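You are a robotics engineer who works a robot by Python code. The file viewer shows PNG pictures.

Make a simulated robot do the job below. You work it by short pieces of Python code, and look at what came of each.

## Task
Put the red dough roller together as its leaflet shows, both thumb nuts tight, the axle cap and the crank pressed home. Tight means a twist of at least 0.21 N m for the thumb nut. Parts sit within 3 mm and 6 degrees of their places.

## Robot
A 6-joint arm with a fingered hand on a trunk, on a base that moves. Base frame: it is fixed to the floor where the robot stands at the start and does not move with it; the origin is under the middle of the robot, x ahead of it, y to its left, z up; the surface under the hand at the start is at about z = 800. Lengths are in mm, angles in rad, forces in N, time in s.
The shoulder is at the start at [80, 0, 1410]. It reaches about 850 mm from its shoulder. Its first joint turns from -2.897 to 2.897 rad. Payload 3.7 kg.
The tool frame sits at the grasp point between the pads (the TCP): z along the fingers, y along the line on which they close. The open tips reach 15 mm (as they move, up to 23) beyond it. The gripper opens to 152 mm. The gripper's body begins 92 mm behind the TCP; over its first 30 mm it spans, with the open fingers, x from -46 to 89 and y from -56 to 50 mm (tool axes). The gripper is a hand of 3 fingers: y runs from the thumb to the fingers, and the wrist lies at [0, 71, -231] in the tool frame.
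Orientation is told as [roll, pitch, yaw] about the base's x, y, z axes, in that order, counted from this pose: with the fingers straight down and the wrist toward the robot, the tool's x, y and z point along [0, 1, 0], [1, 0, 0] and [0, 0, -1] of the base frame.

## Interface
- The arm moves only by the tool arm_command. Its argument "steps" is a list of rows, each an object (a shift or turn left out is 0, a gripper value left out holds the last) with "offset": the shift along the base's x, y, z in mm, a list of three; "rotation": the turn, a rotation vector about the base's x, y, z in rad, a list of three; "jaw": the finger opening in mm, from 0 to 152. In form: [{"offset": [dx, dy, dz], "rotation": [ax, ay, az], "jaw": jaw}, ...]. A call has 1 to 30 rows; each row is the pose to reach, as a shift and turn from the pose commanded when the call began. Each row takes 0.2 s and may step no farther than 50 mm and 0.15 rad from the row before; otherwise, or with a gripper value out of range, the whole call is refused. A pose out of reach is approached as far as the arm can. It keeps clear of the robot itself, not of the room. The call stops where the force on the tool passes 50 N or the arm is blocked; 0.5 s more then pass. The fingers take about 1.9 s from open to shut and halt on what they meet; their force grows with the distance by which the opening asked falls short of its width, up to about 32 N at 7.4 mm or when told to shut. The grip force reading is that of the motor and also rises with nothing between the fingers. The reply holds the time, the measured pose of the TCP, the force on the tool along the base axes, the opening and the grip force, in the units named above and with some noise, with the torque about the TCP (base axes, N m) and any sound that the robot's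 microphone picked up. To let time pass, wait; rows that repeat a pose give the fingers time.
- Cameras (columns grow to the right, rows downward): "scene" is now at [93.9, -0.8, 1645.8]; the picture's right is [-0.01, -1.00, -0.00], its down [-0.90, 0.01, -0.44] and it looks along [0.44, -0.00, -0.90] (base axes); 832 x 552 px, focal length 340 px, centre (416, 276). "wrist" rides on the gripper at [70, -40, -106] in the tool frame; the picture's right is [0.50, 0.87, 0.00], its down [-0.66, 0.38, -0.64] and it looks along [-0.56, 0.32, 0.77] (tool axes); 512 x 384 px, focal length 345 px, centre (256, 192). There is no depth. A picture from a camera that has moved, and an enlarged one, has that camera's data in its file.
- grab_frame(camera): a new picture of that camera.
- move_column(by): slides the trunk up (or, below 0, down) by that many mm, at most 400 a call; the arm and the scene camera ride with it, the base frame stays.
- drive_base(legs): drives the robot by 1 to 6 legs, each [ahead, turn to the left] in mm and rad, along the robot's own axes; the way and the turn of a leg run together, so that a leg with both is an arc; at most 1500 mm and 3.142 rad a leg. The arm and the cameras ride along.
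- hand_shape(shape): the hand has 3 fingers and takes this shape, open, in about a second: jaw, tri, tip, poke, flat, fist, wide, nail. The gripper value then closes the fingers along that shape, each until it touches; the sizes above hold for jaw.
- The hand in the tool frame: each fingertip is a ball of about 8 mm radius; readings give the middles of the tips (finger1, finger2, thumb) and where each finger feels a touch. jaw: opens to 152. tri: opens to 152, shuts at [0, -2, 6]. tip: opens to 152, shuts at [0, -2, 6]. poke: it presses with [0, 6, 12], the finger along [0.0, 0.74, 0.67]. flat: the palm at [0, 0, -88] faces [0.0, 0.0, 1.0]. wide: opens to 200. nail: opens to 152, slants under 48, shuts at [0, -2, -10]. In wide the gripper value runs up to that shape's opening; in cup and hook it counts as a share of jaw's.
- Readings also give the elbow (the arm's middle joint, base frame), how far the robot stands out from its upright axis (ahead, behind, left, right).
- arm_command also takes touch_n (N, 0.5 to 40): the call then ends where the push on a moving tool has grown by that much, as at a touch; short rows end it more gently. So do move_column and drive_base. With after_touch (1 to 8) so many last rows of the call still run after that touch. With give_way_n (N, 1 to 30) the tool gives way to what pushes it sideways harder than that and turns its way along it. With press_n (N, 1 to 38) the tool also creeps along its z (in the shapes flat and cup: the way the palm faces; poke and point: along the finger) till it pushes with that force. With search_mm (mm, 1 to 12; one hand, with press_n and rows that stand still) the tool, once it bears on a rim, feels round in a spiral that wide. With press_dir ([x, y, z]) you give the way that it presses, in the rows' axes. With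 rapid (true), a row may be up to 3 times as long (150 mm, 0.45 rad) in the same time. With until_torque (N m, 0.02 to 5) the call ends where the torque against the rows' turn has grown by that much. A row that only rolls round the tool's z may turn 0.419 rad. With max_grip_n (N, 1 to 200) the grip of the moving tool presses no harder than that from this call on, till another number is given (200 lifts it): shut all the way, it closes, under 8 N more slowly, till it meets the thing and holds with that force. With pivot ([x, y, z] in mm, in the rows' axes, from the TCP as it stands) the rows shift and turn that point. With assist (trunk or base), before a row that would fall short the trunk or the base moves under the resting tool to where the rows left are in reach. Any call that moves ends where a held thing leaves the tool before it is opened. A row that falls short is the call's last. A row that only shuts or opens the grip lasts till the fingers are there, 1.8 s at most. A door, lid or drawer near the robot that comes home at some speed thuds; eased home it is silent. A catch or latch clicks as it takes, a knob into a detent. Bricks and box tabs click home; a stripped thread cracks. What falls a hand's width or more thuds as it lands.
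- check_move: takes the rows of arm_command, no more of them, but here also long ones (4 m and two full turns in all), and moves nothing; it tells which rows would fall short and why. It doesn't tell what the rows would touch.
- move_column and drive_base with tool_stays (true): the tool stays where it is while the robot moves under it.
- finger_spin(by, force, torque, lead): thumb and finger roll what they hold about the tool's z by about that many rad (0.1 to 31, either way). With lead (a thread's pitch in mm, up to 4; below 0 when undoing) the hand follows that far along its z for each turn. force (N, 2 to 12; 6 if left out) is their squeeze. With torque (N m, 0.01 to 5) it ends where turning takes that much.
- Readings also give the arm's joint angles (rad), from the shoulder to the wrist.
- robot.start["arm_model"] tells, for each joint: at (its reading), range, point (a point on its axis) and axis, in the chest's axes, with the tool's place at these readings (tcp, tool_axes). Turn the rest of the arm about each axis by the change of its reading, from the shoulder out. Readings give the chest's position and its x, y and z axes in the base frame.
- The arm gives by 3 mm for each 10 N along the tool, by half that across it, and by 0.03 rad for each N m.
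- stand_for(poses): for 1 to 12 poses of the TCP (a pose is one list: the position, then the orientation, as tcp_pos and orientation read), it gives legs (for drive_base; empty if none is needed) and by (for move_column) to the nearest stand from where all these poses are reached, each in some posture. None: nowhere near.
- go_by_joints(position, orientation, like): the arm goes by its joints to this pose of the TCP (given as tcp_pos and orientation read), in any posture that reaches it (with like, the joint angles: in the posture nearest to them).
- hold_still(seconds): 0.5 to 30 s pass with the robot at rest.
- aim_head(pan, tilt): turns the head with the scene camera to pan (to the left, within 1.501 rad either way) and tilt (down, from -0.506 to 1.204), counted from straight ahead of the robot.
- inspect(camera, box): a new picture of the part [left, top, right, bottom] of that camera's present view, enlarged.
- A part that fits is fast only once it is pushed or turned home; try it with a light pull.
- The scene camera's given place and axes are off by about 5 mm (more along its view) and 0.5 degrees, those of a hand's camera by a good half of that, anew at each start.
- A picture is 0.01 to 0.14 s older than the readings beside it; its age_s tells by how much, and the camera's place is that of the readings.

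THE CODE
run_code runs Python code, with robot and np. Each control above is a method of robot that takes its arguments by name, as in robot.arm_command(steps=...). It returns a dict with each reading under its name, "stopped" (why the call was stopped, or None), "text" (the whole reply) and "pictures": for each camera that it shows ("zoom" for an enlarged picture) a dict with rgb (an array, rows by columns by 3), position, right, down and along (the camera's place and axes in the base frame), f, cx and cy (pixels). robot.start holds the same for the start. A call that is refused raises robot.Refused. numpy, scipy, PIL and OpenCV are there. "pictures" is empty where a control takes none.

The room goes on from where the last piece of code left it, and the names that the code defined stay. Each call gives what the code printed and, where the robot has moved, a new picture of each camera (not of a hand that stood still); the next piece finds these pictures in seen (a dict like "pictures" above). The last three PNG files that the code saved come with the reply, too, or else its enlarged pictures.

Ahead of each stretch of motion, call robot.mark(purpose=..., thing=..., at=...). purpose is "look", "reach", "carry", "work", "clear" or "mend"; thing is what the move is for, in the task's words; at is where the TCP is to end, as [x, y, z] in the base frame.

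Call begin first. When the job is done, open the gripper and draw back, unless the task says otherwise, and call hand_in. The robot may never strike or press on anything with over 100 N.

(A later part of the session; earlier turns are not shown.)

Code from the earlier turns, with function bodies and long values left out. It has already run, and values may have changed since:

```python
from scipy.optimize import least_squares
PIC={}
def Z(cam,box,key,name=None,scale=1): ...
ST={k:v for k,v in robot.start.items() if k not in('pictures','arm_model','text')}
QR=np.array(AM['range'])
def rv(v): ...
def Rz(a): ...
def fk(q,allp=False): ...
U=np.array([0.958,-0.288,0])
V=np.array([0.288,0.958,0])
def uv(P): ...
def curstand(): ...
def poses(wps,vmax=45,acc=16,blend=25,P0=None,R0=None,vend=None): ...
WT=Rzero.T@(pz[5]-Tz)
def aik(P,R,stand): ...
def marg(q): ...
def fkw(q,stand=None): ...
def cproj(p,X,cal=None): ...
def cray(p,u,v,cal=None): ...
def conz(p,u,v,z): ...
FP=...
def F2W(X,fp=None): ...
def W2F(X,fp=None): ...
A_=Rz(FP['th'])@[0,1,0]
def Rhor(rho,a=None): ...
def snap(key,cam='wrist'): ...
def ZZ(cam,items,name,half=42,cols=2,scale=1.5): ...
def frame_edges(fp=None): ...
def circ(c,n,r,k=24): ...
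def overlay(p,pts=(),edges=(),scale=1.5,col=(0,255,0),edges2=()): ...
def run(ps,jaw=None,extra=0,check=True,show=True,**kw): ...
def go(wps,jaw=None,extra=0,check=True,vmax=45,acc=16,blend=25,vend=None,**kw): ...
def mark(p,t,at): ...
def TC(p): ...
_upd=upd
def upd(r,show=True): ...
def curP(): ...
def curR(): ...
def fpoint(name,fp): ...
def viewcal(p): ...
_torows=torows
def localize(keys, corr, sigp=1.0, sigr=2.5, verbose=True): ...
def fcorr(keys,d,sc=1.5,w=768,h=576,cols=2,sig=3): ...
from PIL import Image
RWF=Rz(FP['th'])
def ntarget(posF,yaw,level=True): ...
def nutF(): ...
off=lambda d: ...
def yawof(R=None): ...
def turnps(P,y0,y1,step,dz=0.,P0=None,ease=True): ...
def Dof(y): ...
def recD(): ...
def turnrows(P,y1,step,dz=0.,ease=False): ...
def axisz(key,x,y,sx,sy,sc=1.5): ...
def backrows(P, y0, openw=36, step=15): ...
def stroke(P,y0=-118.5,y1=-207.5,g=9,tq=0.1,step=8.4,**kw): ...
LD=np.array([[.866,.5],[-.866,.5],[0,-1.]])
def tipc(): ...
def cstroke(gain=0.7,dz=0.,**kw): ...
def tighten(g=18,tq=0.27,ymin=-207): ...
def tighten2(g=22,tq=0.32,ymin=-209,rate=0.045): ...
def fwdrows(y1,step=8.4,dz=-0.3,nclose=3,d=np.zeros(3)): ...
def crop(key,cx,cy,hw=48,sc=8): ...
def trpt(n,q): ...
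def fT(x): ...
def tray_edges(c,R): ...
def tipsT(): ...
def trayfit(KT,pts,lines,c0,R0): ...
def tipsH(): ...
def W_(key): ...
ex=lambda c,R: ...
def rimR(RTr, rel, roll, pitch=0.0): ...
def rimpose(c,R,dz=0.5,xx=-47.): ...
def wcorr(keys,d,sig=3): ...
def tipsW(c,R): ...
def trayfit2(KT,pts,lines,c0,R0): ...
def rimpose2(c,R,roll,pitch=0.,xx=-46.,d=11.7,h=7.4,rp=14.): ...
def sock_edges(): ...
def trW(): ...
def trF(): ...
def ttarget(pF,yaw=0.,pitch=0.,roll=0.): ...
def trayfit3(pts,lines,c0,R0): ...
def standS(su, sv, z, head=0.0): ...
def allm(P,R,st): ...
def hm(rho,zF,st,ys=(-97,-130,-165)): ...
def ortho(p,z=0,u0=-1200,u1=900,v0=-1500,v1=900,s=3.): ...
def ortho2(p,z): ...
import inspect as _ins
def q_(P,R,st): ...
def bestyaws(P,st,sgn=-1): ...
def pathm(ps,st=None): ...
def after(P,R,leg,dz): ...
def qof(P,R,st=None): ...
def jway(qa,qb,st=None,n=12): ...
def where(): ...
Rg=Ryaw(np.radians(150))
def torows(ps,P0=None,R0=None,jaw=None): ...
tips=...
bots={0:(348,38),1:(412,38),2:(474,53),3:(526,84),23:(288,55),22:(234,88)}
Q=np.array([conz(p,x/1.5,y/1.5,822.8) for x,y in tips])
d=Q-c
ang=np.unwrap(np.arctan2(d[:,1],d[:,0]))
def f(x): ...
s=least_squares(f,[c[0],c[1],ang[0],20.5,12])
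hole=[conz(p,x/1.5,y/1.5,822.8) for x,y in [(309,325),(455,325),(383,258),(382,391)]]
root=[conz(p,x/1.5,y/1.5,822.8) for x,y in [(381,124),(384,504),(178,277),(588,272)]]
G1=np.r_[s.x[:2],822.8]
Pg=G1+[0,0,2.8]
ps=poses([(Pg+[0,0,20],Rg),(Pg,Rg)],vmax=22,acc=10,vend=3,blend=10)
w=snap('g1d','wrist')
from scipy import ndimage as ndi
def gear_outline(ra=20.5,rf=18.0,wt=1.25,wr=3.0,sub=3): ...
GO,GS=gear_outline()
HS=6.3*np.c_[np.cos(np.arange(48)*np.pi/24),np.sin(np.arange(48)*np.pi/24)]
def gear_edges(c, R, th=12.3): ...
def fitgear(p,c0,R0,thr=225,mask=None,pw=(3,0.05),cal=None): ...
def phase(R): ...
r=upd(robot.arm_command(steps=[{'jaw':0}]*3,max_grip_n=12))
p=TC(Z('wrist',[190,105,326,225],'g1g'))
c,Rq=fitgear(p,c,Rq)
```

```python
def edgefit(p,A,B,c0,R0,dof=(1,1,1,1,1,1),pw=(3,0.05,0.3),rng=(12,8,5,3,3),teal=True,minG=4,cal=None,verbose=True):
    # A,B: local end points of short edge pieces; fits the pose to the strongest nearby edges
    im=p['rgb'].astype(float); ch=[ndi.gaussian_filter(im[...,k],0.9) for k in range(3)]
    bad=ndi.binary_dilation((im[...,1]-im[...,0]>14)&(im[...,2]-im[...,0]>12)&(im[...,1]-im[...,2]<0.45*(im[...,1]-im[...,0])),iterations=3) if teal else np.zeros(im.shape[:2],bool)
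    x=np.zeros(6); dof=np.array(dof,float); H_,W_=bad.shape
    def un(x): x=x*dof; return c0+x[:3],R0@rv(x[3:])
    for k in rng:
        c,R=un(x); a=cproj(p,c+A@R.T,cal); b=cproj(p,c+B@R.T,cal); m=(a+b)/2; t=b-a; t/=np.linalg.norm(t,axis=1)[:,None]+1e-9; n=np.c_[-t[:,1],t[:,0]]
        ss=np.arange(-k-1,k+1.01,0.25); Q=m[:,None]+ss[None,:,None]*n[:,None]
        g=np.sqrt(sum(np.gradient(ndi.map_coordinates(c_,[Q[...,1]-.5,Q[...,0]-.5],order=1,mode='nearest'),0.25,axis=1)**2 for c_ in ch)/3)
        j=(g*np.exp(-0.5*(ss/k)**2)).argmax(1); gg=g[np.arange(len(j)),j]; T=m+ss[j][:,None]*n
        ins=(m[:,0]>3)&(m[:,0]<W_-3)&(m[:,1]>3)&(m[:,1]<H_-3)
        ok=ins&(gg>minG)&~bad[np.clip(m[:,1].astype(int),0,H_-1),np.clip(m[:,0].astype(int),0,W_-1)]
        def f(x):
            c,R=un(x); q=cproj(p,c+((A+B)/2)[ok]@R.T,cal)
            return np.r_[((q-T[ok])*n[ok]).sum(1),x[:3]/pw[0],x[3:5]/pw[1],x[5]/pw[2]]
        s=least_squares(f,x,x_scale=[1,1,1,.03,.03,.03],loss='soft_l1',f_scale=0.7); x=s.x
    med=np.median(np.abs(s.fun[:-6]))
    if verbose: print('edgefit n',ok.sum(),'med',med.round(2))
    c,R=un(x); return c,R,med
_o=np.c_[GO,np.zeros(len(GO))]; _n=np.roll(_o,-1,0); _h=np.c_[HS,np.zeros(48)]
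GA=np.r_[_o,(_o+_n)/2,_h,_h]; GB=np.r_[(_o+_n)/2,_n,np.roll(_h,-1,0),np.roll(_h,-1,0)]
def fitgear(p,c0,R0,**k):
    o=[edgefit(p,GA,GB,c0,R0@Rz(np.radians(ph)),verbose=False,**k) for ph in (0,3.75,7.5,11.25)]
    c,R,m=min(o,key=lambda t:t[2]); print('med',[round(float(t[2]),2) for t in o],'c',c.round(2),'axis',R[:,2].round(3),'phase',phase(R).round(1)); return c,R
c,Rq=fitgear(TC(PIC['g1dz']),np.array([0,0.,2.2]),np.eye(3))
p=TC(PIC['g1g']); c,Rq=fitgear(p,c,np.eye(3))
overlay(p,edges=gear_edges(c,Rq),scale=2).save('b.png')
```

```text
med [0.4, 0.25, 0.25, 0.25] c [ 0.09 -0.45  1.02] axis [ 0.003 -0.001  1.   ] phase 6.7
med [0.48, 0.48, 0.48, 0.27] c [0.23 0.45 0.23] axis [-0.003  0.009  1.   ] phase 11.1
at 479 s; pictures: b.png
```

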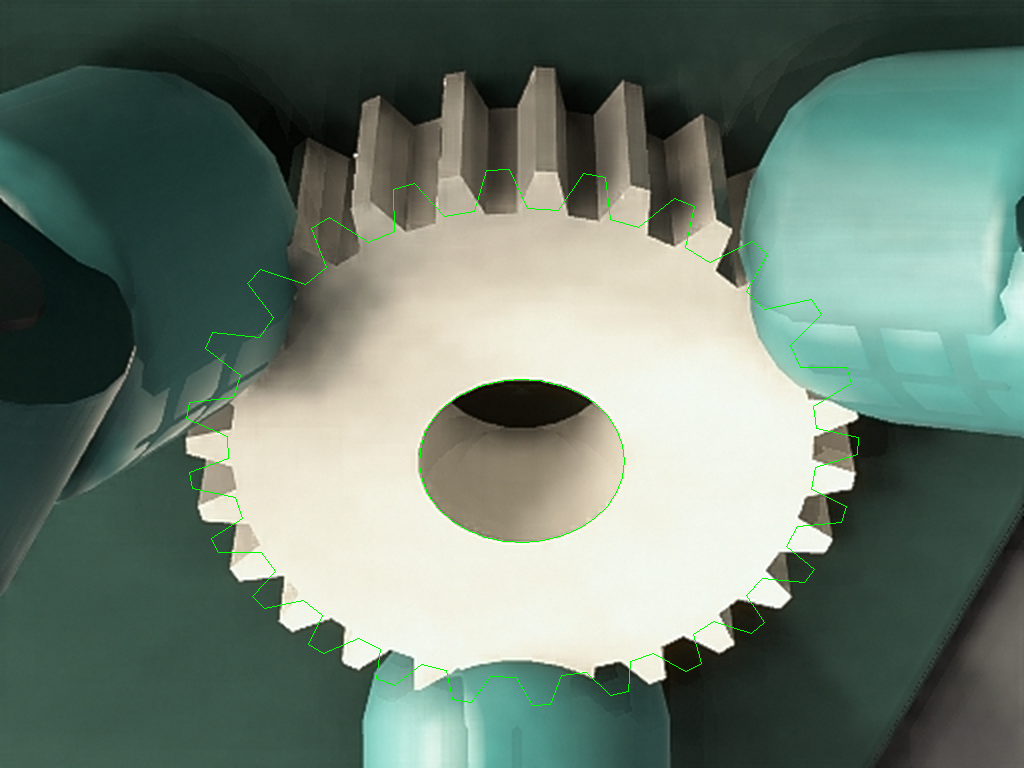

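```python
def toothscore(p,c,R,cal=None):
    g=p['rgb'].astype(float).min(2); a=np.arange(24)*np.pi/12; sc=[]
    phs=np.radians(np.arange(0,15,0.5))
    for ph in phs:
        v=[]
        for off in (0,np.pi/24):
            X=np.concatenate([np.c_[r_*np.cos(a+ph+off),r_*np.sin(a+ph+off),0*a] for r_ in (18.8,19.4,20.0)]); q=cproj(p,c+X@R.T,cal)
            v.append(ndi.map_coordinates(g,[q[:,1]-.5,q[:,0]-.5],order=1,mode='nearest').mean())
        sc.append(v[0]-v[1])
    z=(np.array(sc)*np.exp(1j*24*phs)).sum(); return np.angle(z)/24,abs(z)/15
def fitgear(p,c0,R0,**k):
    c,R,m=edgefit(p,GA,GB,c0,R0,verbose=False,**k)
    for it in range(2):
        ph,amp=toothscore(p,c,R,k.get('cal')); c,R,m=edgefit(p,GA,GB,c,R@Rz(ph),verbose=False,**{**k,'rng':(4,3,2)})
    print('med',round(float(m),2),'amp',round(amp),'c',c.round(2),'axis',R[:,2].round(3),'phase',phase(R).round(1)); return c,R
p=TC(PIC['g1g']); gc,gR=fitgear(p,c,np.eye(3)); overlay(p,edges=gear_edges(gc,gR),scale=1.5).save('b.png')
# hand model for clearance checks
def handpts(P,R,rt=28):
    X=[(0,0,13)]+[np.r_[d*rt,6] for d in LD]+[np.r_[d*(rt+14),-48] for d in LD]+[(70,-40,-106),(0,0,-110),(0,0,-160),(0,71,-231)]
    rad=[21]+[10]*3+[14]*3+[28,58,50,50]
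    return P+np.array(X,float)@R.T,np.array(rad)
BOXES=[((-70,-105,0),(70,105,12)),((-40,-94,0),(40,94,153)),((-33,-94,150),(33,94,171)),((-115,-74,88),(-25,74,105)),((-6,-139,73),(6,-86,86)),((-6,-116,111),(6,-86,124))]
def clearance(P,R,rt=28):
    X,rad=handpts(P,R,rt); F=W2F(X); d=[np.linalg.norm(np.maximum(0,np.maximum(np.array(a)-F,F-np.array(b))),axis=1)-rad for a,b in BOXES]
    Q=np.array([uv(x) for x in X]); tb=np.where((Q[:,0]>343-rad)&(Q[:,1]>-360-rad),Q[:,2]-809-rad,999)
    lf=np.where((Q[:,1]>-271-rad)&(Q[:,1]<148+rad),(610-Q[:,0])*0.925+(Q[:,2]-809)*0.38-rad,999)
    return int(np.min(d)),int(tb.min()),int(lf.min())
P1=curP()+[0,0,95]; R1=curR()
P2,R2,st2=after(P1,R1,(-510,0),0); print(uv(P2),clearance(P2,R2))
PRE=F2W([0,-207,79.3]); R0h=Rhor(0)
qa=qof(P2,R2,st2); qb=qof(F2W([0,-215,150]),R0h,st2); print(qa.round(2),qb.round(2),qof(PRE,R0h,st2).round(2))
def bump(qa,qb,st,dq,n=16):
    return [fkw(qa+(qb-qa)*k/n+np.array(dq)*np.sin(np.pi*k/n),st)[:2] for k in range(1,n+1)]
for dq in ([0,-0.1,0,0.35,0,-0.2,0],[0,-0.1,0,0.5,0,-0.25,0]):
    wp=bump(qa,qb,st2,dq)+[(PRE,R0h)]
    ps=poses(wp,P0=P2,R0=R2); print(len(ps),[m[0] for m in pathm(ps,st2)]); print([uv(p).round().astype(int).tolist() for p,_ in ps]); print([clearance(*p) for p in ps])
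```

```text
med 0.27 amp 115 c [-0.01  0.57  0.55] axis [0.003 0.004 1.   ] phase 3.6
[397.435  93.634 919.566] (28, 76, 201)
[ 0.61  0.77  0.    1.06 -0.64 -1.52 -2.03] [ 2.04  0.34  0.    1.35  0.88 -1.87 -1.66] [ 2.02  0.37  0.    1.03  0.83 -1.67 -1.87]
19 [0.46, 0.43, 0.37, 0.32, 0.27, 0.22, 0.17, 0.14, 0.11, 0.09, 0.08, 0.08, 0.08, 0.09, 0.11, 0.12, 0.2, 0.29, 0.34]
[[400, 85, 918], [405, 67, 914], [411, 42, 910], [414, 17, 908], [416, -8, 907], [416, -33, 908], [415, -59, 910], [414, -84, 913], [412, -108, 917], [411, -131, 921], [412, -153, 926], [413, -174, 930], [416, -195, 936], [420, -216, 941], [425, -238, 947], [429, -261, 954], [433, -277, 935], [433, -273, 904], [434, -272, 888]]
[(22, 74, 197), (4, 70, 192), (-14, 67, 183), (-21, 65, 177), (-28, 65, 174), (-32, 66, 170), (-35, 69, 167), (-39, 72, 166), (-32, 74, 167), (-21, 76, 167), (-12, 80, 168), (-10, 83, 170), (7, 88, 171), (12, 88, 173), (28, 84, 190), (50, 82, 195), (51, 57, 184), (36, 26, 171), (34, 11, 165)]
19 [0.46, 0.42, 0.36, 0.3, 0.24, 0.18, 0.13, 0.08, 0.05, 0.04, 0.03, 0.04, 0.06, 0.07, 0.1, 0.12, 0.2, 0.29, 0.34]
[[401, 86, 920], [407, 71, 921], [414, 48, 924], [419, 24, 928], [422, -1, 934], [423, -28, 940], [422, -57, 946], [420, -86, 951], [417, -114, 954], [416, -139, 956], [415, -162, 956], [417, -184, 956], [419, -204, 956], [422, -223, 956], [426, -243, 957], [429, -264, 958], [433, -277, 935], [433, -273, 904], [434, -272, 888]]
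[(24, 77, 198), (7, 78, 193), (-14, 81, 187), (-14, 85, 182), (-14, 91, 180), (-14, 98, 181), (-14, 105, 181), (-14, 110, 182), (-11, 111, 182), (-14, 111, 182), (-18, 110, 181), (-2, 109, 180), (13, 108, 179), (21, 99, 197), (36, 92, 200), (54, 85, 196), (51, 57, 184), (36, 26, 171), (34, 11, 165)]
at 479 s; pictures: b.png
```

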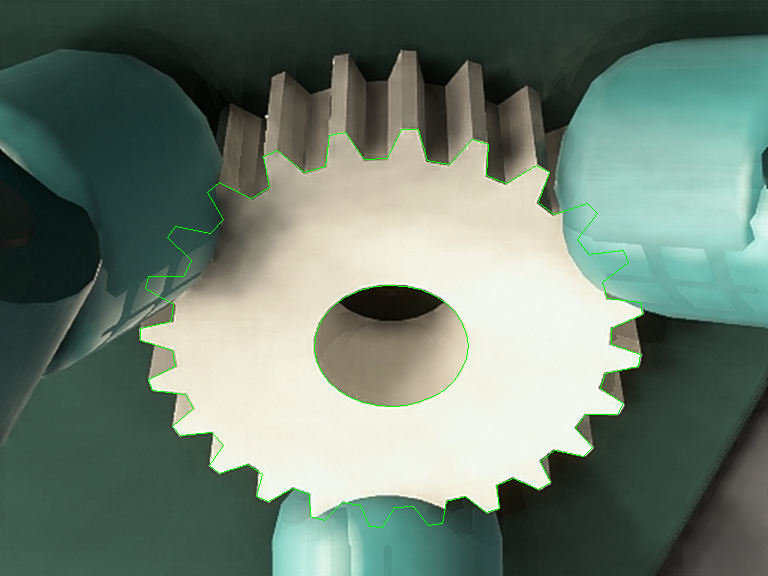

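```python
from scipy.optimize import minimize
IDX=[0,1,3,4,5,6]
EXTRA=[]   # further held spheres in the tool frame: (point, radius)
UVBOX=[]   # further obstacles in table coordinates
def clr(P,R,rt=28,pts=None):
    X,rad=handpts(P,R,rt)
    for x_,r_ in EXTRA: X=np.r_[X,[P+R@np.array(x_,float)]]; rad=np.r_[rad,r_]
    if pts is not None:
        W=P+R@WT; E=pts[3]; X=np.r_[X,[W+(E-W)*t for t in (.25,.5,.75)]]; rad=np.r_[rad,50,55,55]
    F=W2F(X); d=[np.linalg.norm(np.maximum(0,np.maximum(np.array(a)-F,F-np.array(b))),axis=1)-np.maximum(0,np.minimum(F-np.array(a),np.array(b)-F).min(1))-rad for a,b in BOXES]
    Q=np.c_[X@U,X@V,X[:,2]]
    for a,b in [((343,-360,700),(900,2000,811))]+UVBOX: d.append(np.linalg.norm(np.maximum(0,np.maximum(np.array(a)-Q,Q-np.array(b))),axis=1)-rad)
    d.append(np.hypot(np.maximum(0,(610-Q[:,0])*0.925+(Q[:,2]-809)*0.38),np.maximum(0,np.maximum(-271-Q[:,1],Q[:,1]-148)))-rad)
    return np.min(d,axis=0)
def plan(qa,qb,st,cl=30,mm=0.14,n=18,rt=28,x0=None):
    s=np.arange(1,n)/n; Bs=np.c_[np.sin(np.pi*s),np.sin(2*np.pi*s),np.sin(3*np.pi*s)]
    ends=[fkw(qa,st),fkw(qb,st)]; c0,c1=[clr(P,R,rt,pts) for P,R,pts in ends]
    need=np.minimum(cl,np.minimum(c0[None]-1+s[:,None]*200,c1[None]-1+(1-s[:,None])*200))
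    def qs(x):
        Q=qa+(qb-qa)*s[:,None]; Q[:,IDX]+=Bs@x.reshape(3,6); return Q
    def f(x):
        Q=qs(x); K=[fkw(q,st) for q in Q]; A=[ends[0]]+K+[ends[1]]
        Ps=np.array([k[0] for k in A]); Rs=np.array([k[1] for k in A])
        pen=np.array([np.maximum(0,need[i]-clr(k[0],k[1],rt,k[2])) for i,k in enumerate(K)]).ravel()
        lim=np.maximum(0,mm-np.minimum(Q[:,IDX]-QR[IDX,0],QR[IDX,1]-Q[:,IDX])).ravel()
        return np.r_[np.diff(Ps,axis=0).ravel(),np.diff(Rs,axis=0).ravel()*130,np.diff(np.r_[[qa],Q,[qb]],axis=0).ravel()*80,pen*6,lim*1500]
    best=None
    for g in ([x0] if x0 is not None else [np.zeros(18),np.r_[0,0.1,0.7,0,0.4,0,np.zeros(12)]]):
        r_=least_squares(f,g,max_nfev=40)
        if best is None or r_.cost<best.cost: best=r_
    return [fkw(q,st)[:2] for q in qs(best.x)]
def report(ps,st=None,rt=28):
    print(len(ps),'marg',[m[0] if m else None for m in pathm(ps,st)]); print([uv(p).round().astype(int).tolist() for p,_ in ps]); print('clr',[int(clr(*p,rt).min()) for p in ps])
import time; t0=time.time()
P1=curP()+[0,0,130]
P2,R2,st2=after(P1,R1,(-510,0),0); qa=qof(P2,R2,st2); print(qa.round(2),clr(P2,R2).round())
qb=qof(PRE,R0h,st2)
wp=plan(qa,qb,st2)+[(PRE,R0h)]; ps=poses(wp,P0=P2,R0=R2); report(ps,st2); print(time.time()-t0)
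print([np.round(R[:,2],1).tolist() for _,R in ps])
```

```text
[ 0.61  0.79  0.    1.14 -0.64 -1.61 -2.09] [ 55.  49.  92.  51.  82. 114.  47.  59.  63. 110. 205.]
18 marg [0.37, 0.33, 0.27, 0.22, 0.18, 0.16, 0.16, 0.17, 0.18, 0.2, 0.21, 0.23, 0.25, 0.27, 0.29, 0.31, 0.33, 0.34]
[[403, 91, 964], [414, 86, 982], [430, 74, 1008], [445, 56, 1029], [461, 33, 1042], [477, 5, 1047], [490, -24, 1047], [502, -54, 1044], [513, -85, 1041], [521, -115, 1037], [526, -147, 1031], [527, -179, 1020], [520, -208, 1003], [507, -233, 979], [487, -251, 950], [462, -264, 919], [443, -269, 899], [434, -272, 888]]
clr [44, 38, 29, 27, 29, 34, 35, 33, 31, 32, 33, 30, 26, 34, 44, 31, 20, 9]
8.811305046081543
[[-0.0, 0.0, -1.0], [-0.0, 0.1, -1.0], [-0.0, 0.2, -1.0], [0.0, 0.3, -0.9], [0.0, 0.4, -0.9], [0.0, 0.5, -0.8], [0.0, 0.6, -0.8], [0.1, 0.7, -0.7], [0.1, 0.8, -0.6], [0.1, 0.8, -0.6], [0.2, 0.9, -0.5], [0.2, 0.9, -0.4], [0.3, 0.9, -0.3], [0.3, 0.9, -0.2], [0.3, 0.9, -0.2], [0.4, 0.9, -0.1], [0.4, 0.9, -0.0], [0.5, 0.9, 0.0]]
at 479 s; pictures: none, as the robot has not moved
```

```python
R0h=Rhor(np.radians(-5)); PRE=F2W([0,-207,79.3])
mark('carry','gear',F2W([0,-104,79.3]))
r=go([(P1,R1)],vmax=40,acc=8,vend=14); print(r.get('touch'))
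if r['stopped'] is None and ST['gripper_width']>30:
    r=upd(robot.drive_base(legs=[[-510,0]])); where()
```

```text
t 481.2 stop: None | P [558.7 462.1 953.2] ori [-0.    -0.001  2.618] F [0.7, -0.2, -0.8] T [-0.02, 0.0, -0.02] w 34.5 gf 11.6
    {'touch': [[16.5, 9.3, 4.9], [-16.3, 10.4, 6.0], [-1.9, -17.8, 5.7]], "joints allow a turn about the tool's z of": [0.873, -0.873]}
[[16.5, 9.3, 4.9], [-16.3, 10.4, 6.0], [-1.9, -17.8, 5.7]]
t 484.3 stop: None | P [405.8 -19.1 952.2] ori [ 0.002 -0.     2.624] F [-0.6, 0.3, 0.3] T [-0.06, 0.01, -0.01] w 34.5 gf 11.8
    {'touch': [[16.4, 9.0, 5.3], [-16.1, 10.1, 4.9], [-0.9, -18.5, 5.9]]}
base uv [  21.4 -395.1] head 1.567 chest head 1.564 shoulder [  23.1 -314.9 1342.2] TCP [394.3  98.5 952.2] out [565.0, 268.0, 304.0, 438.0]
at 484 s; pictures: scene, wrist
```

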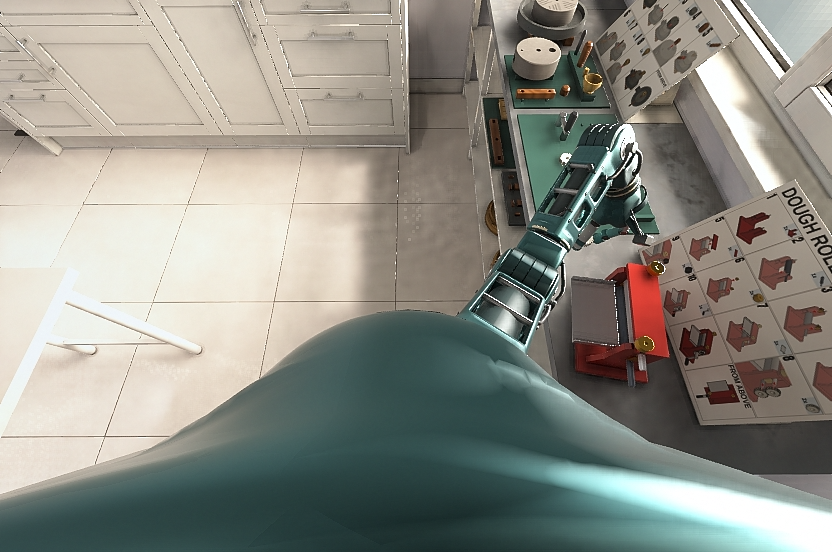

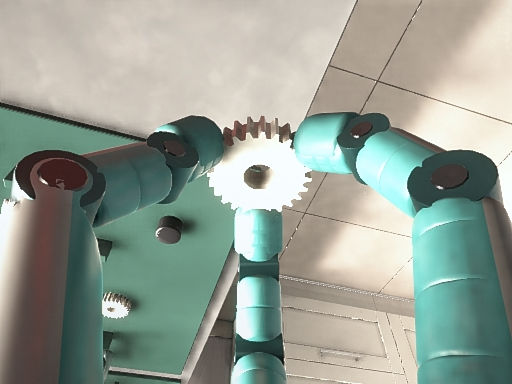

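```python
p=Z('scene',[560,250,770,400],'fr_s')
AX=lambda y0,y1,z,r=5.9: circ(F2W([0,y0,z]),A_,r)+circ(F2W([0,y1,z]),A_,r)
E=frame_edges()+AX(-87,-139,79.3)+AX(-91,-116,117.7)
overlay(p,edges=E,scale=1.5).save('a.png')
p1=Z('scene',[690,345,832,430],'lf1'); Image.fromarray(p1['rgb']).rotate(100,expand=True,resample=Image.BICUBIC).save('b.png')
p2=Z('scene',[590,330,690,400],'fr_r','c.png')
```

```text
at 484 s; pictures: a.png, b.png, c.png
```

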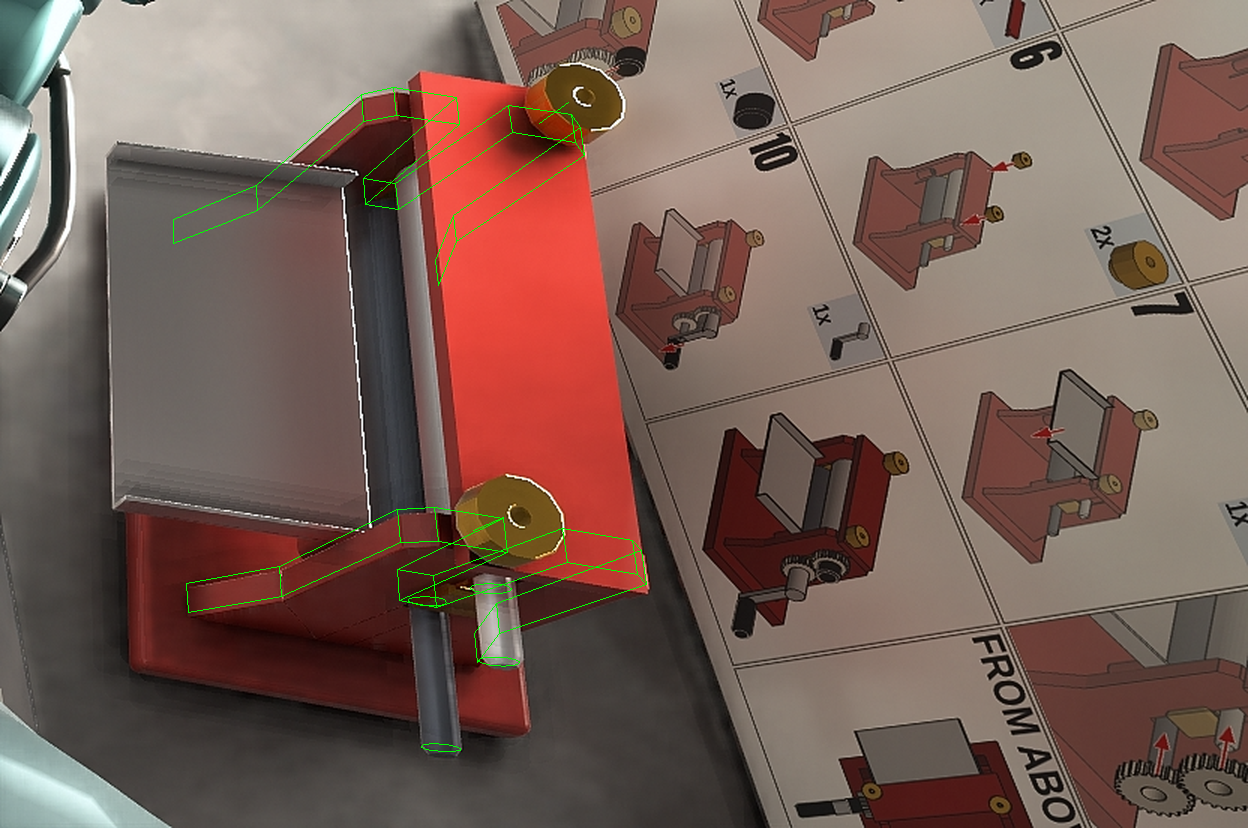

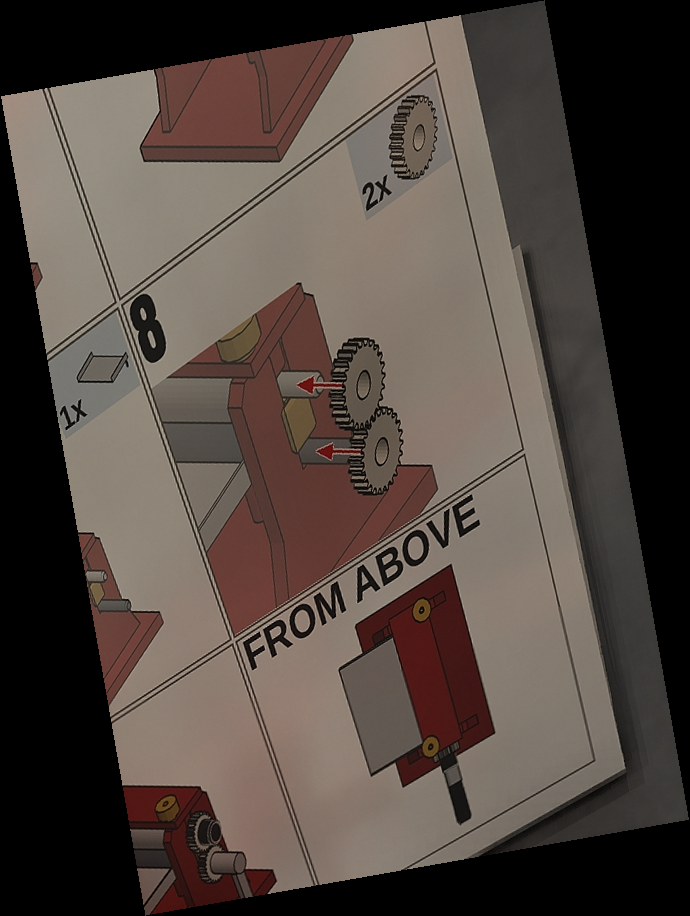

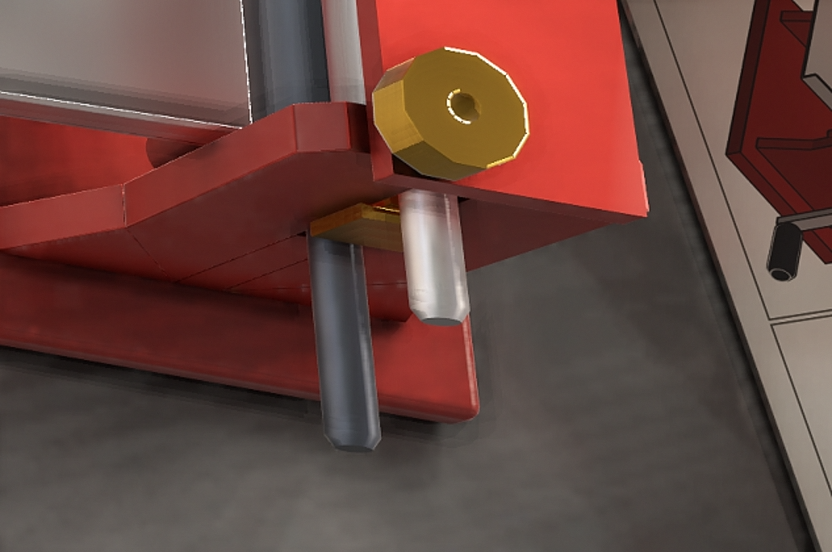

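```python
st=curstand(); qa=qof(curP(),curR()); qb=qof(PRE,R0h); print(qb.round(2),marg(qb))
wp=plan(qa,qb,st,cl=35)+[(PRE,R0h)]; ps=poses(wp,vmax=44,acc=15,vend=10); report(ps)
assert min(clr(*p).min() for p in ps[:-3])>22
r=run(ps); where()
w=snap('l1','wrist'); overlay(w,edges=E,scale=2).save('a.png')
```

```text
[ 2.02  0.4   0.    0.98  0.82 -1.71 -1.83] 0.3005277176983825
Traceback (most recent call last):
  File "code214", line 2, in <module>
    wp=plan(qa,qb,st,cl=35)+[(PRE,R0h)]; ps=poses(wp,vmax=44,acc=15,vend=10); report(ps)
       ~~~~^^^^^^^^^^^^^^^^
  File "code211", line 17, in plan
    ends=[fkw(qa,st),fkw(qb,st)]; c0,c1=[clr(P,R,rt,pts) for P,R,pts in ends]
          ~~~^^^^^^^
  File "code7", line 4, in fkw
    C=Rz(stand[2]); o=np.array([stand[0],stand[1],stand[3]]); p,R,pts=fk(q,True)
                                                                      ~~^^^^^^^^
  File "code4", line 16, in fk
    a=AX[i]/np.linalg.norm(AX[i]); Ri=rv(a*(q[i]-Q0[i]))
      ~~^^^
TypeError: 'function' object is not subscriptable
at 484 s; pictures: none, as the robot has not moved
```

```python
axle_edges=AX; AX=np.array(robot.start['arm_model']['axis'],float)
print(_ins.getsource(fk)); print(fkw(qa)[0]-curP())
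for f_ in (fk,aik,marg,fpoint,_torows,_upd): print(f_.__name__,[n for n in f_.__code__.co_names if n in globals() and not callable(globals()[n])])
assert np.linalg.norm(fkw(qa)[0]-curP())<1.5
wp=plan(qa,qb,st,cl=35)+[(PRE,R0h)]; ps=poses(wp,vmax=44,acc=15,vend=10); report(ps)
assert min(clr(*p).min() for p in ps[:-3])>22
r=run(ps); where()
w=snap('l1','wrist'); overlay(w,edges=E,scale=2).save('a.png')
```

```text
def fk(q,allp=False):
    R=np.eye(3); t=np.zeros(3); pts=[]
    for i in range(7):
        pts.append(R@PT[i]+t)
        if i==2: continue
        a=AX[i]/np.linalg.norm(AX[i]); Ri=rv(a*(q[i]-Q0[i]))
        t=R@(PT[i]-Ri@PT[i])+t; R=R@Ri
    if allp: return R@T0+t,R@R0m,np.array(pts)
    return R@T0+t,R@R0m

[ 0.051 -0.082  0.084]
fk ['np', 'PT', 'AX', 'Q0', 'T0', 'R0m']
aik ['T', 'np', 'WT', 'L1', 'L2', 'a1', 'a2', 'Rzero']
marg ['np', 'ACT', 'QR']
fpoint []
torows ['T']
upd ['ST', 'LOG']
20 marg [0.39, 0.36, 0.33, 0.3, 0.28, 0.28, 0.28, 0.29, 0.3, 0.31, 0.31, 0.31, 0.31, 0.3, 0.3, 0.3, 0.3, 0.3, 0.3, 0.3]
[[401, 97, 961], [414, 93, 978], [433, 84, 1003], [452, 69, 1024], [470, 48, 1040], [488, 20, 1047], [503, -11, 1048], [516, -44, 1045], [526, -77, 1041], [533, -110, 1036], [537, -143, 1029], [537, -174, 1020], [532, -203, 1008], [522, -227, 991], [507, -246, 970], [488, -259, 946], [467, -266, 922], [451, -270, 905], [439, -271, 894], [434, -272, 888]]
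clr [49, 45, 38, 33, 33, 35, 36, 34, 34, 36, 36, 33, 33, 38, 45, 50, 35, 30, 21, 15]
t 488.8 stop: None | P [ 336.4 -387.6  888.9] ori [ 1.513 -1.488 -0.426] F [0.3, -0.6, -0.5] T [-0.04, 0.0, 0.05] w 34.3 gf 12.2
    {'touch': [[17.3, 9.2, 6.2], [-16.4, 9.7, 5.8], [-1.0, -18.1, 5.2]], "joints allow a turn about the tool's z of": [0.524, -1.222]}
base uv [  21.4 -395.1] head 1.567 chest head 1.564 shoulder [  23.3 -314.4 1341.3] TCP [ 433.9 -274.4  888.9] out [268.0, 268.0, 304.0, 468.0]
at 489 s; pictures: scene, wrist, a.png
```

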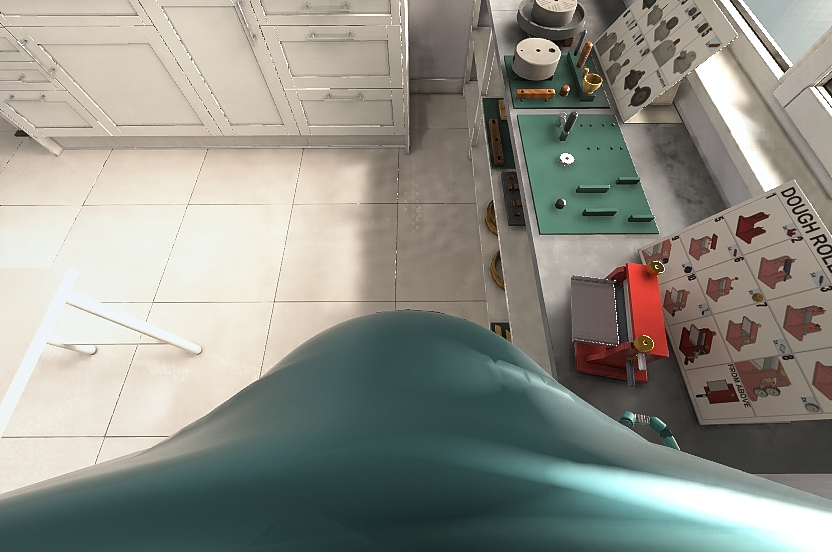

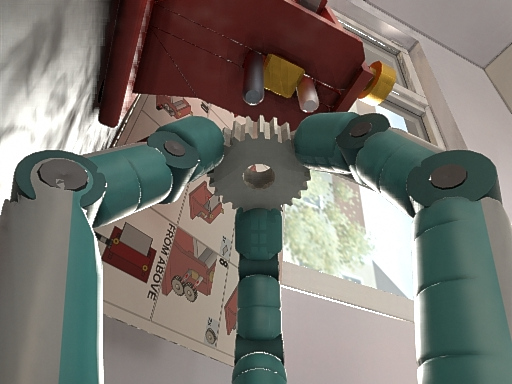

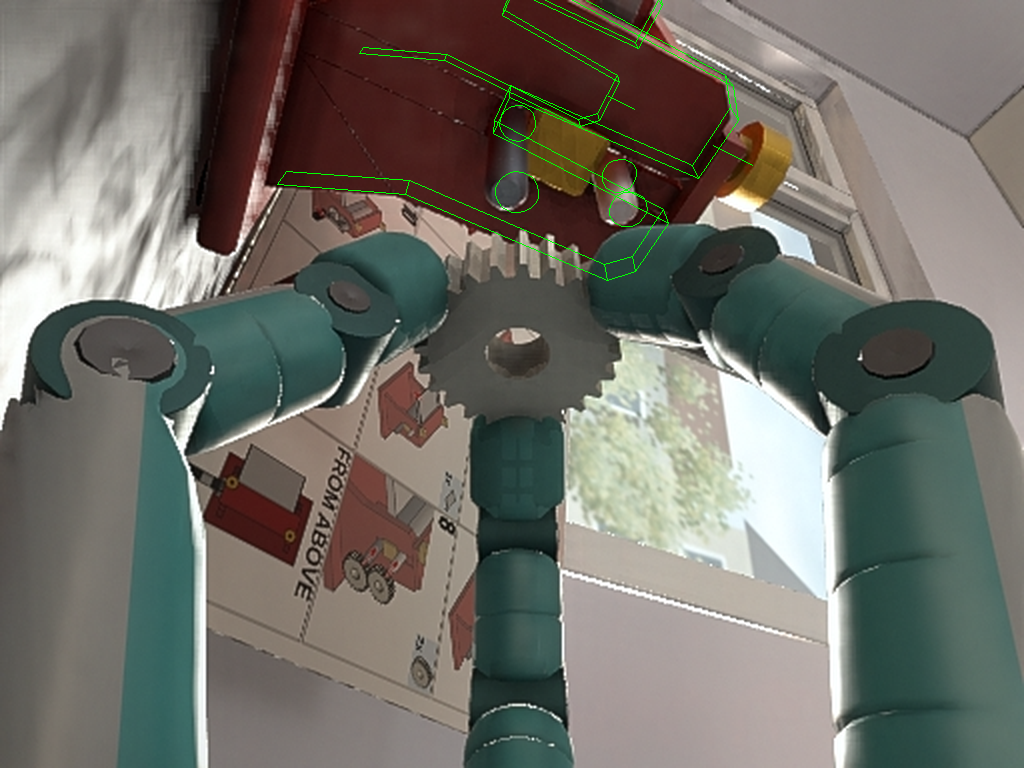

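```python
keys=['la','lb','lc','lg']
ZZ('wrist',{'la':(280,84),'lb':(345,55),'lc':(150,88),'lg':(258,165)},'a.png',half=56)
p=TC(PIC['lg']); gc,gR=fitgear(p,gc,gR,minG=2.5); overlay(p,edges=gear_edges(gc,gR),scale=1.5).save('b.png')
p=Z('scene',[595,365,690,440],'l1s'); Pc=curP()+curR()@gc
overlay(p,edges=E,edges2=gear_edges(Pc,curR()@gR)+gear_edges(Pc+curR()@gR@[0,0,12.3],curR()@gR),scale=1.2).save('c.png')
```

```text
med 0.33 amp 29 c [ 1.24 -0.4  -1.39] axis [ 0.002 -0.001  1.   ] phase 10.0
at 489 s; pictures: a.png, b.png, c.png
```

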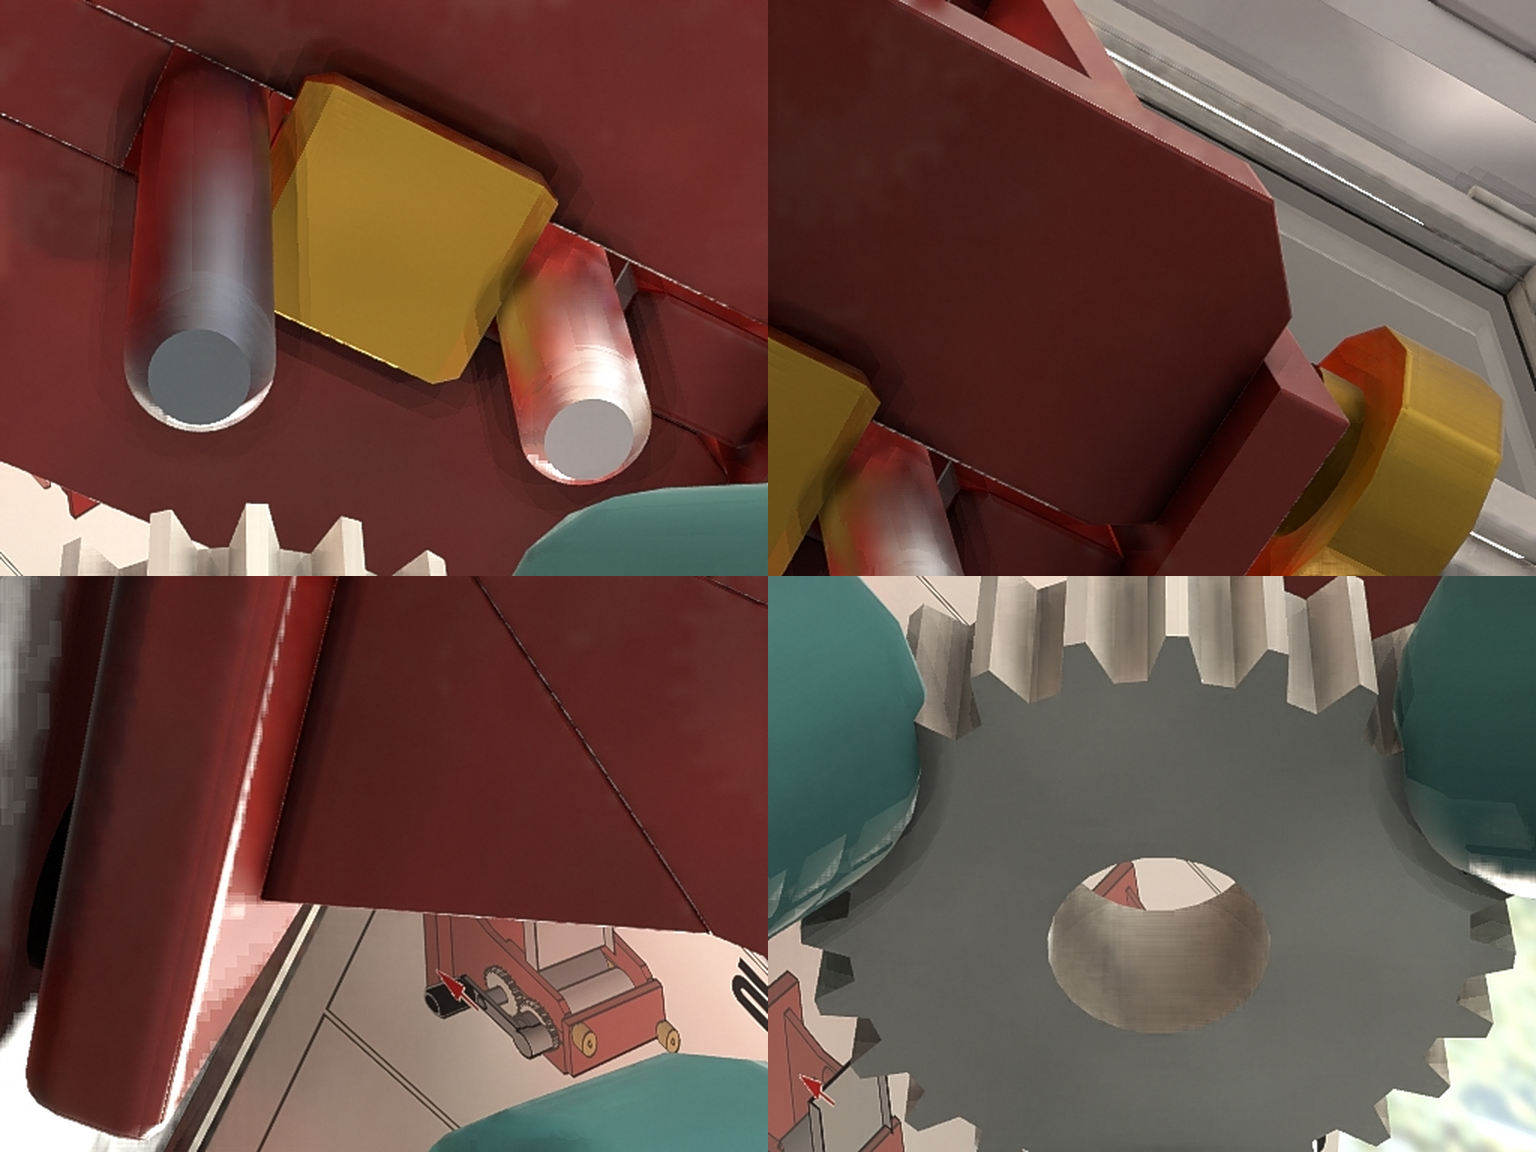

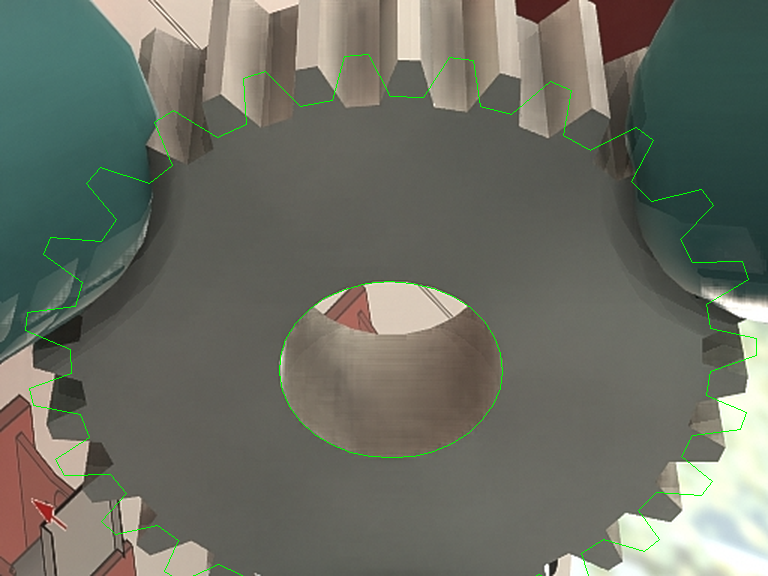

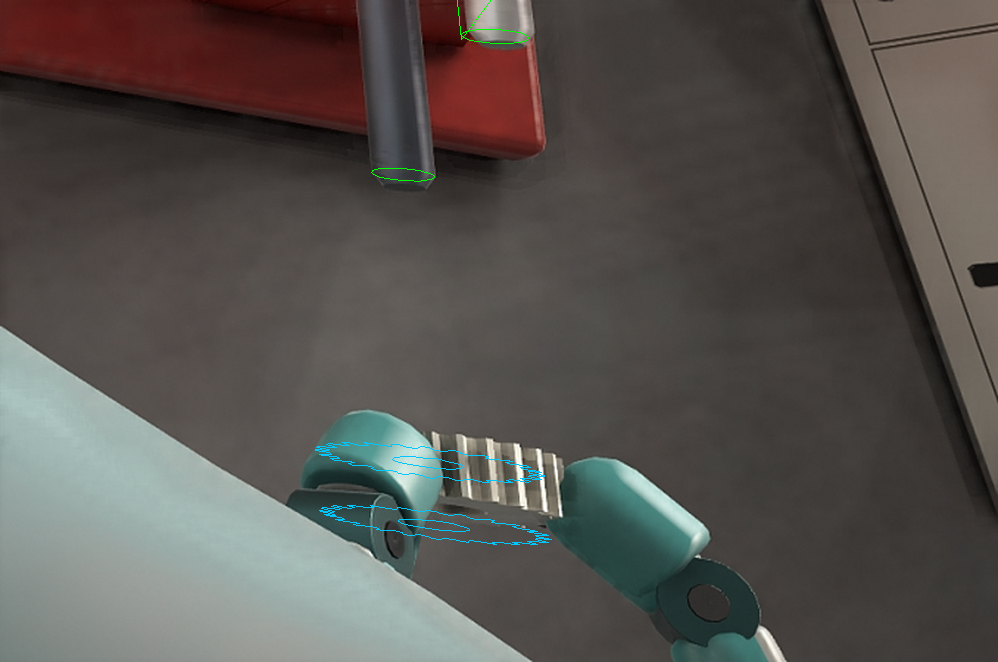

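```python
p=TC(PIC['lg']); gc,gR,m=edgefit(p,GA,GB,np.array([0,0.57,0.55]),Rz(np.radians(3.6)),rng=(5,3,2),minG=2.5); print(gc.round(2),gR[:,2].round(3),phase(gR))
cor=fcorr(keys,[('F.R.ch.o.n',(1273,200)),('F.R.top.o.n',(1291,316)),('F.R.ch.i.n',(1246,160)),('F.R.foot.o.f',(262,898)),('F.R.knee.o.f',(708,932)),('F.R.slot.o.n',(175,44)),('F.R.slot.o.f',(122,168))])
localize(keys,cor,sigp=2.0,sigr=4)
def rayF(key,x,y,sc=1.5):
    o,d=cray(PIC[key],x/sc,y/sc,viewcal(PIC[key])); return W2F(o),RWF.T@d
for nm,(x,y) in (('low',(199,376)),('up',(589,439))):
    o,d=rayF('la',x,y); print(nm,[(o+d*(yy-o[1])/d[1]).round(1) for yy in ((-139,-141,-143) if nm=='low' else (-116,-118,-120))])
# scene camera, relative to the frame's corners
ps_=PIC['fr_r']
for nm,(x,y),z in (('low',(353,448),79.3),('up',(441,321),117.7),('ch.o.n',(296,152),fpoint('F.R.ch.o.n',FP)[2]),('ch.i.n',(294,106),fpoint('F.R.ch.o.n',FP)[2]),('knee.o.n',(125,226),fpoint('F.R.knee.o.n',FP)[2]),('plate',(389,176),152.5),('plate f',(647,217),152.5)):
    print(nm,W2F(conz(ps_,x,y,809.1+z)).round(1))
print([ (n,np.round(fpoint(n,FP),1)) for n in ('F.R.ch.o.n','F.R.knee.o.n','F.R.slot.o.n')])
print('gear F',W2F(curP()+curR()@gc).round(2),(RWF.T@curR()@gR[:,2]).round(3))
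```

```text
edgefit n 208 med 0.59
[-0.17  0.41  0.7 ] [ 0.005 -0.001  1.   ] 2.6088810095231993
view res [ 0.1  0.4  0.4  0.1 -0.3  0.8  0.5  0.3  0.5 -0.5 -0.1 -1.  -0.9 -0.3] err [ 2.6 -0.9  2.9 -0.2  1.9  5.4] shift [-0.08  2.83  3.09]
low [array([   0.1, -139. ,   79.6]), array([  -0.8, -141. ,   79.2]), array([  -1.6, -143. ,   78.8])]
up [array([   0.6, -116. ,  118.3]), array([  -0.1, -118. ,  117.6]), array([  -0.9, -120. ,  116.8])]
low [   0.1 -141.6   79.3]
up [   1.3 -117.4  117.7]
ch.o.n [-39.5 -88.4 136.6]
ch.i.n [-39.  -77.2 136.6]
knee.o.n [-39.4 -88.   54.3]
plate [-28.  -96.  152.5]
plate f [ 28.9 -95.3 152.5]
[('F.R.ch.o.n', array([-39.7, -86.7, 136.6])), ('F.R.knee.o.n', array([-39.7, -86.7,  54.3])), ('F.R.slot.o.n', array([ -6.5, -86.7,  73.4]))]
gear F [   0.87 -206.12   83.29] [-0.001  1.    -0.001]
at 489 s; pictures: none, as the robot has not moved
```

```python
gc=np.array([-0.05,0.5,0.6])
def gearpose(y,z,R,dx=0.): return F2W([dx,y,z])-R@gc
mark('carry','gear',gearpose(-103.3,79.4,R0h))
r=go([(gearpose(-178,79.4,R0h),R0h),(gearpose(-158,79.4,R0h),R0h)],vmax=18,acc=8,vend=5,blend=10)
print('gear F',W2F(curP()+curR()@gc).round(2))
w=snap('l2','wrist'); overlay(w,edges=E,scale=2).save('a.png')
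```

```text
t 490.3 stop: None | P [ 359.4 -342.4  884.3] ori [ 1.551 -1.479 -0.461] F [-0.4, 0.1, 0.0] T [0.0, 0.0, -0.01] w 34.3 gf 11.3
    {'touch': [[17.1, 9.3, 5.5], [-16.2, 10.0, 5.9], [-1.4, -18.7, 6.8]], "joints allow a turn about the tool's z of": [0.698, -1.222]}
gear F [   0.52 -158.33   75.76]
at 490 s; pictures: scene, wrist, a.png
```

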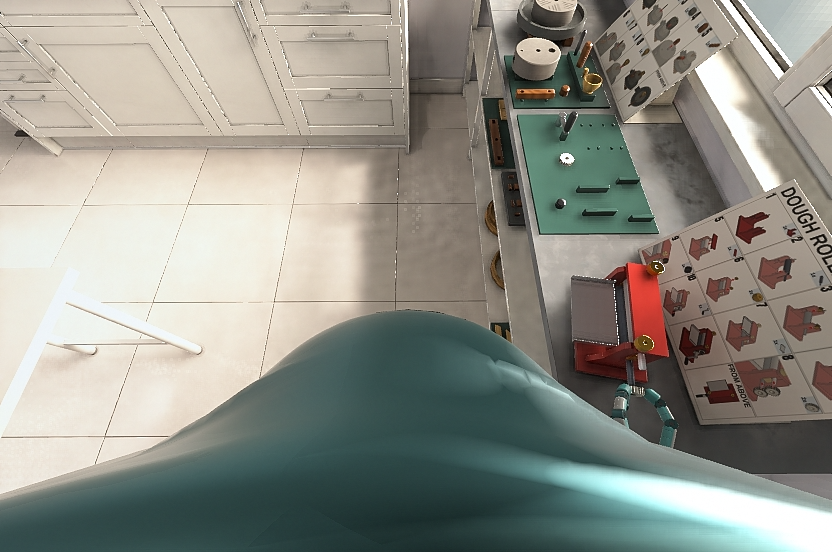

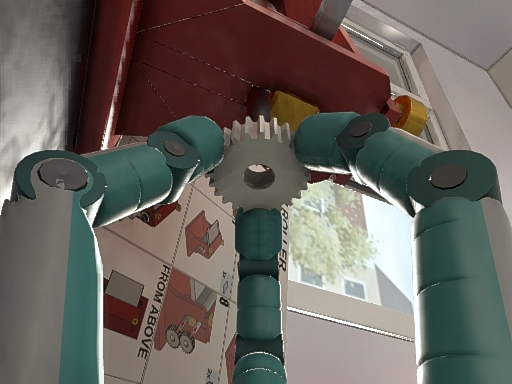

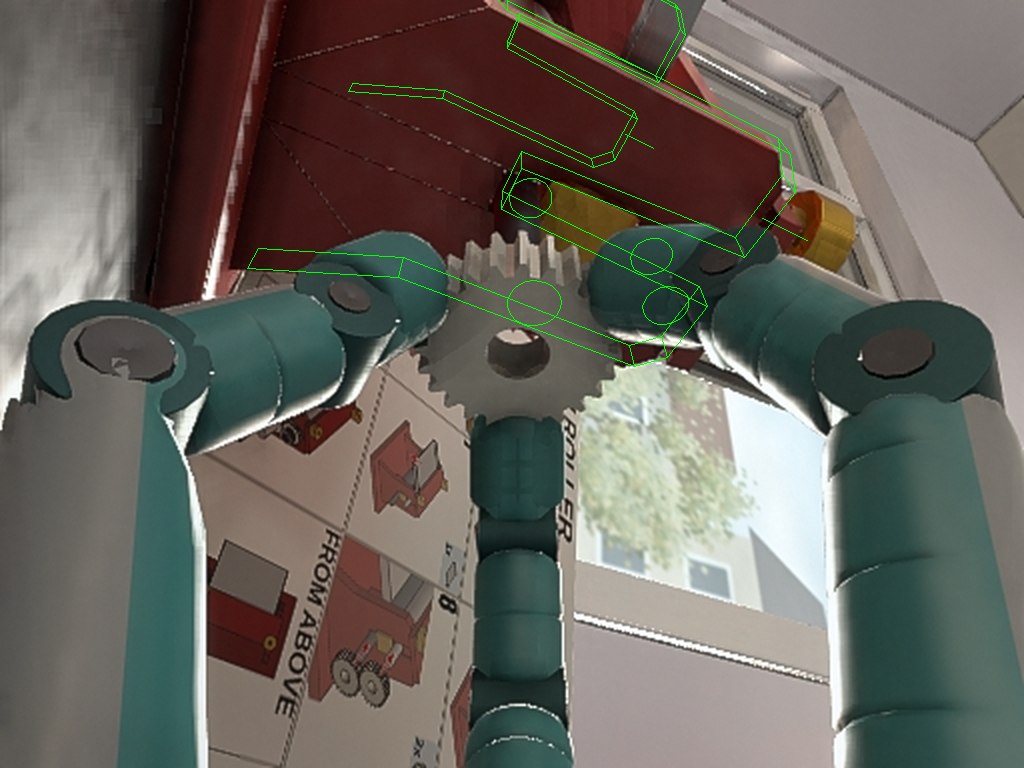

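```python
keys=['la2','lb2','lc2','ld2']
ZZ('wrist',{'la2':(265,105),'lb2':(375,80),'lc2':(135,95),'ld2':(225,30)},'a.png',half=56)
p=Z('scene',[595,350,675,410],'l2s','c.png')
```

```text
at 490 s; pictures: a.png, c.png
```

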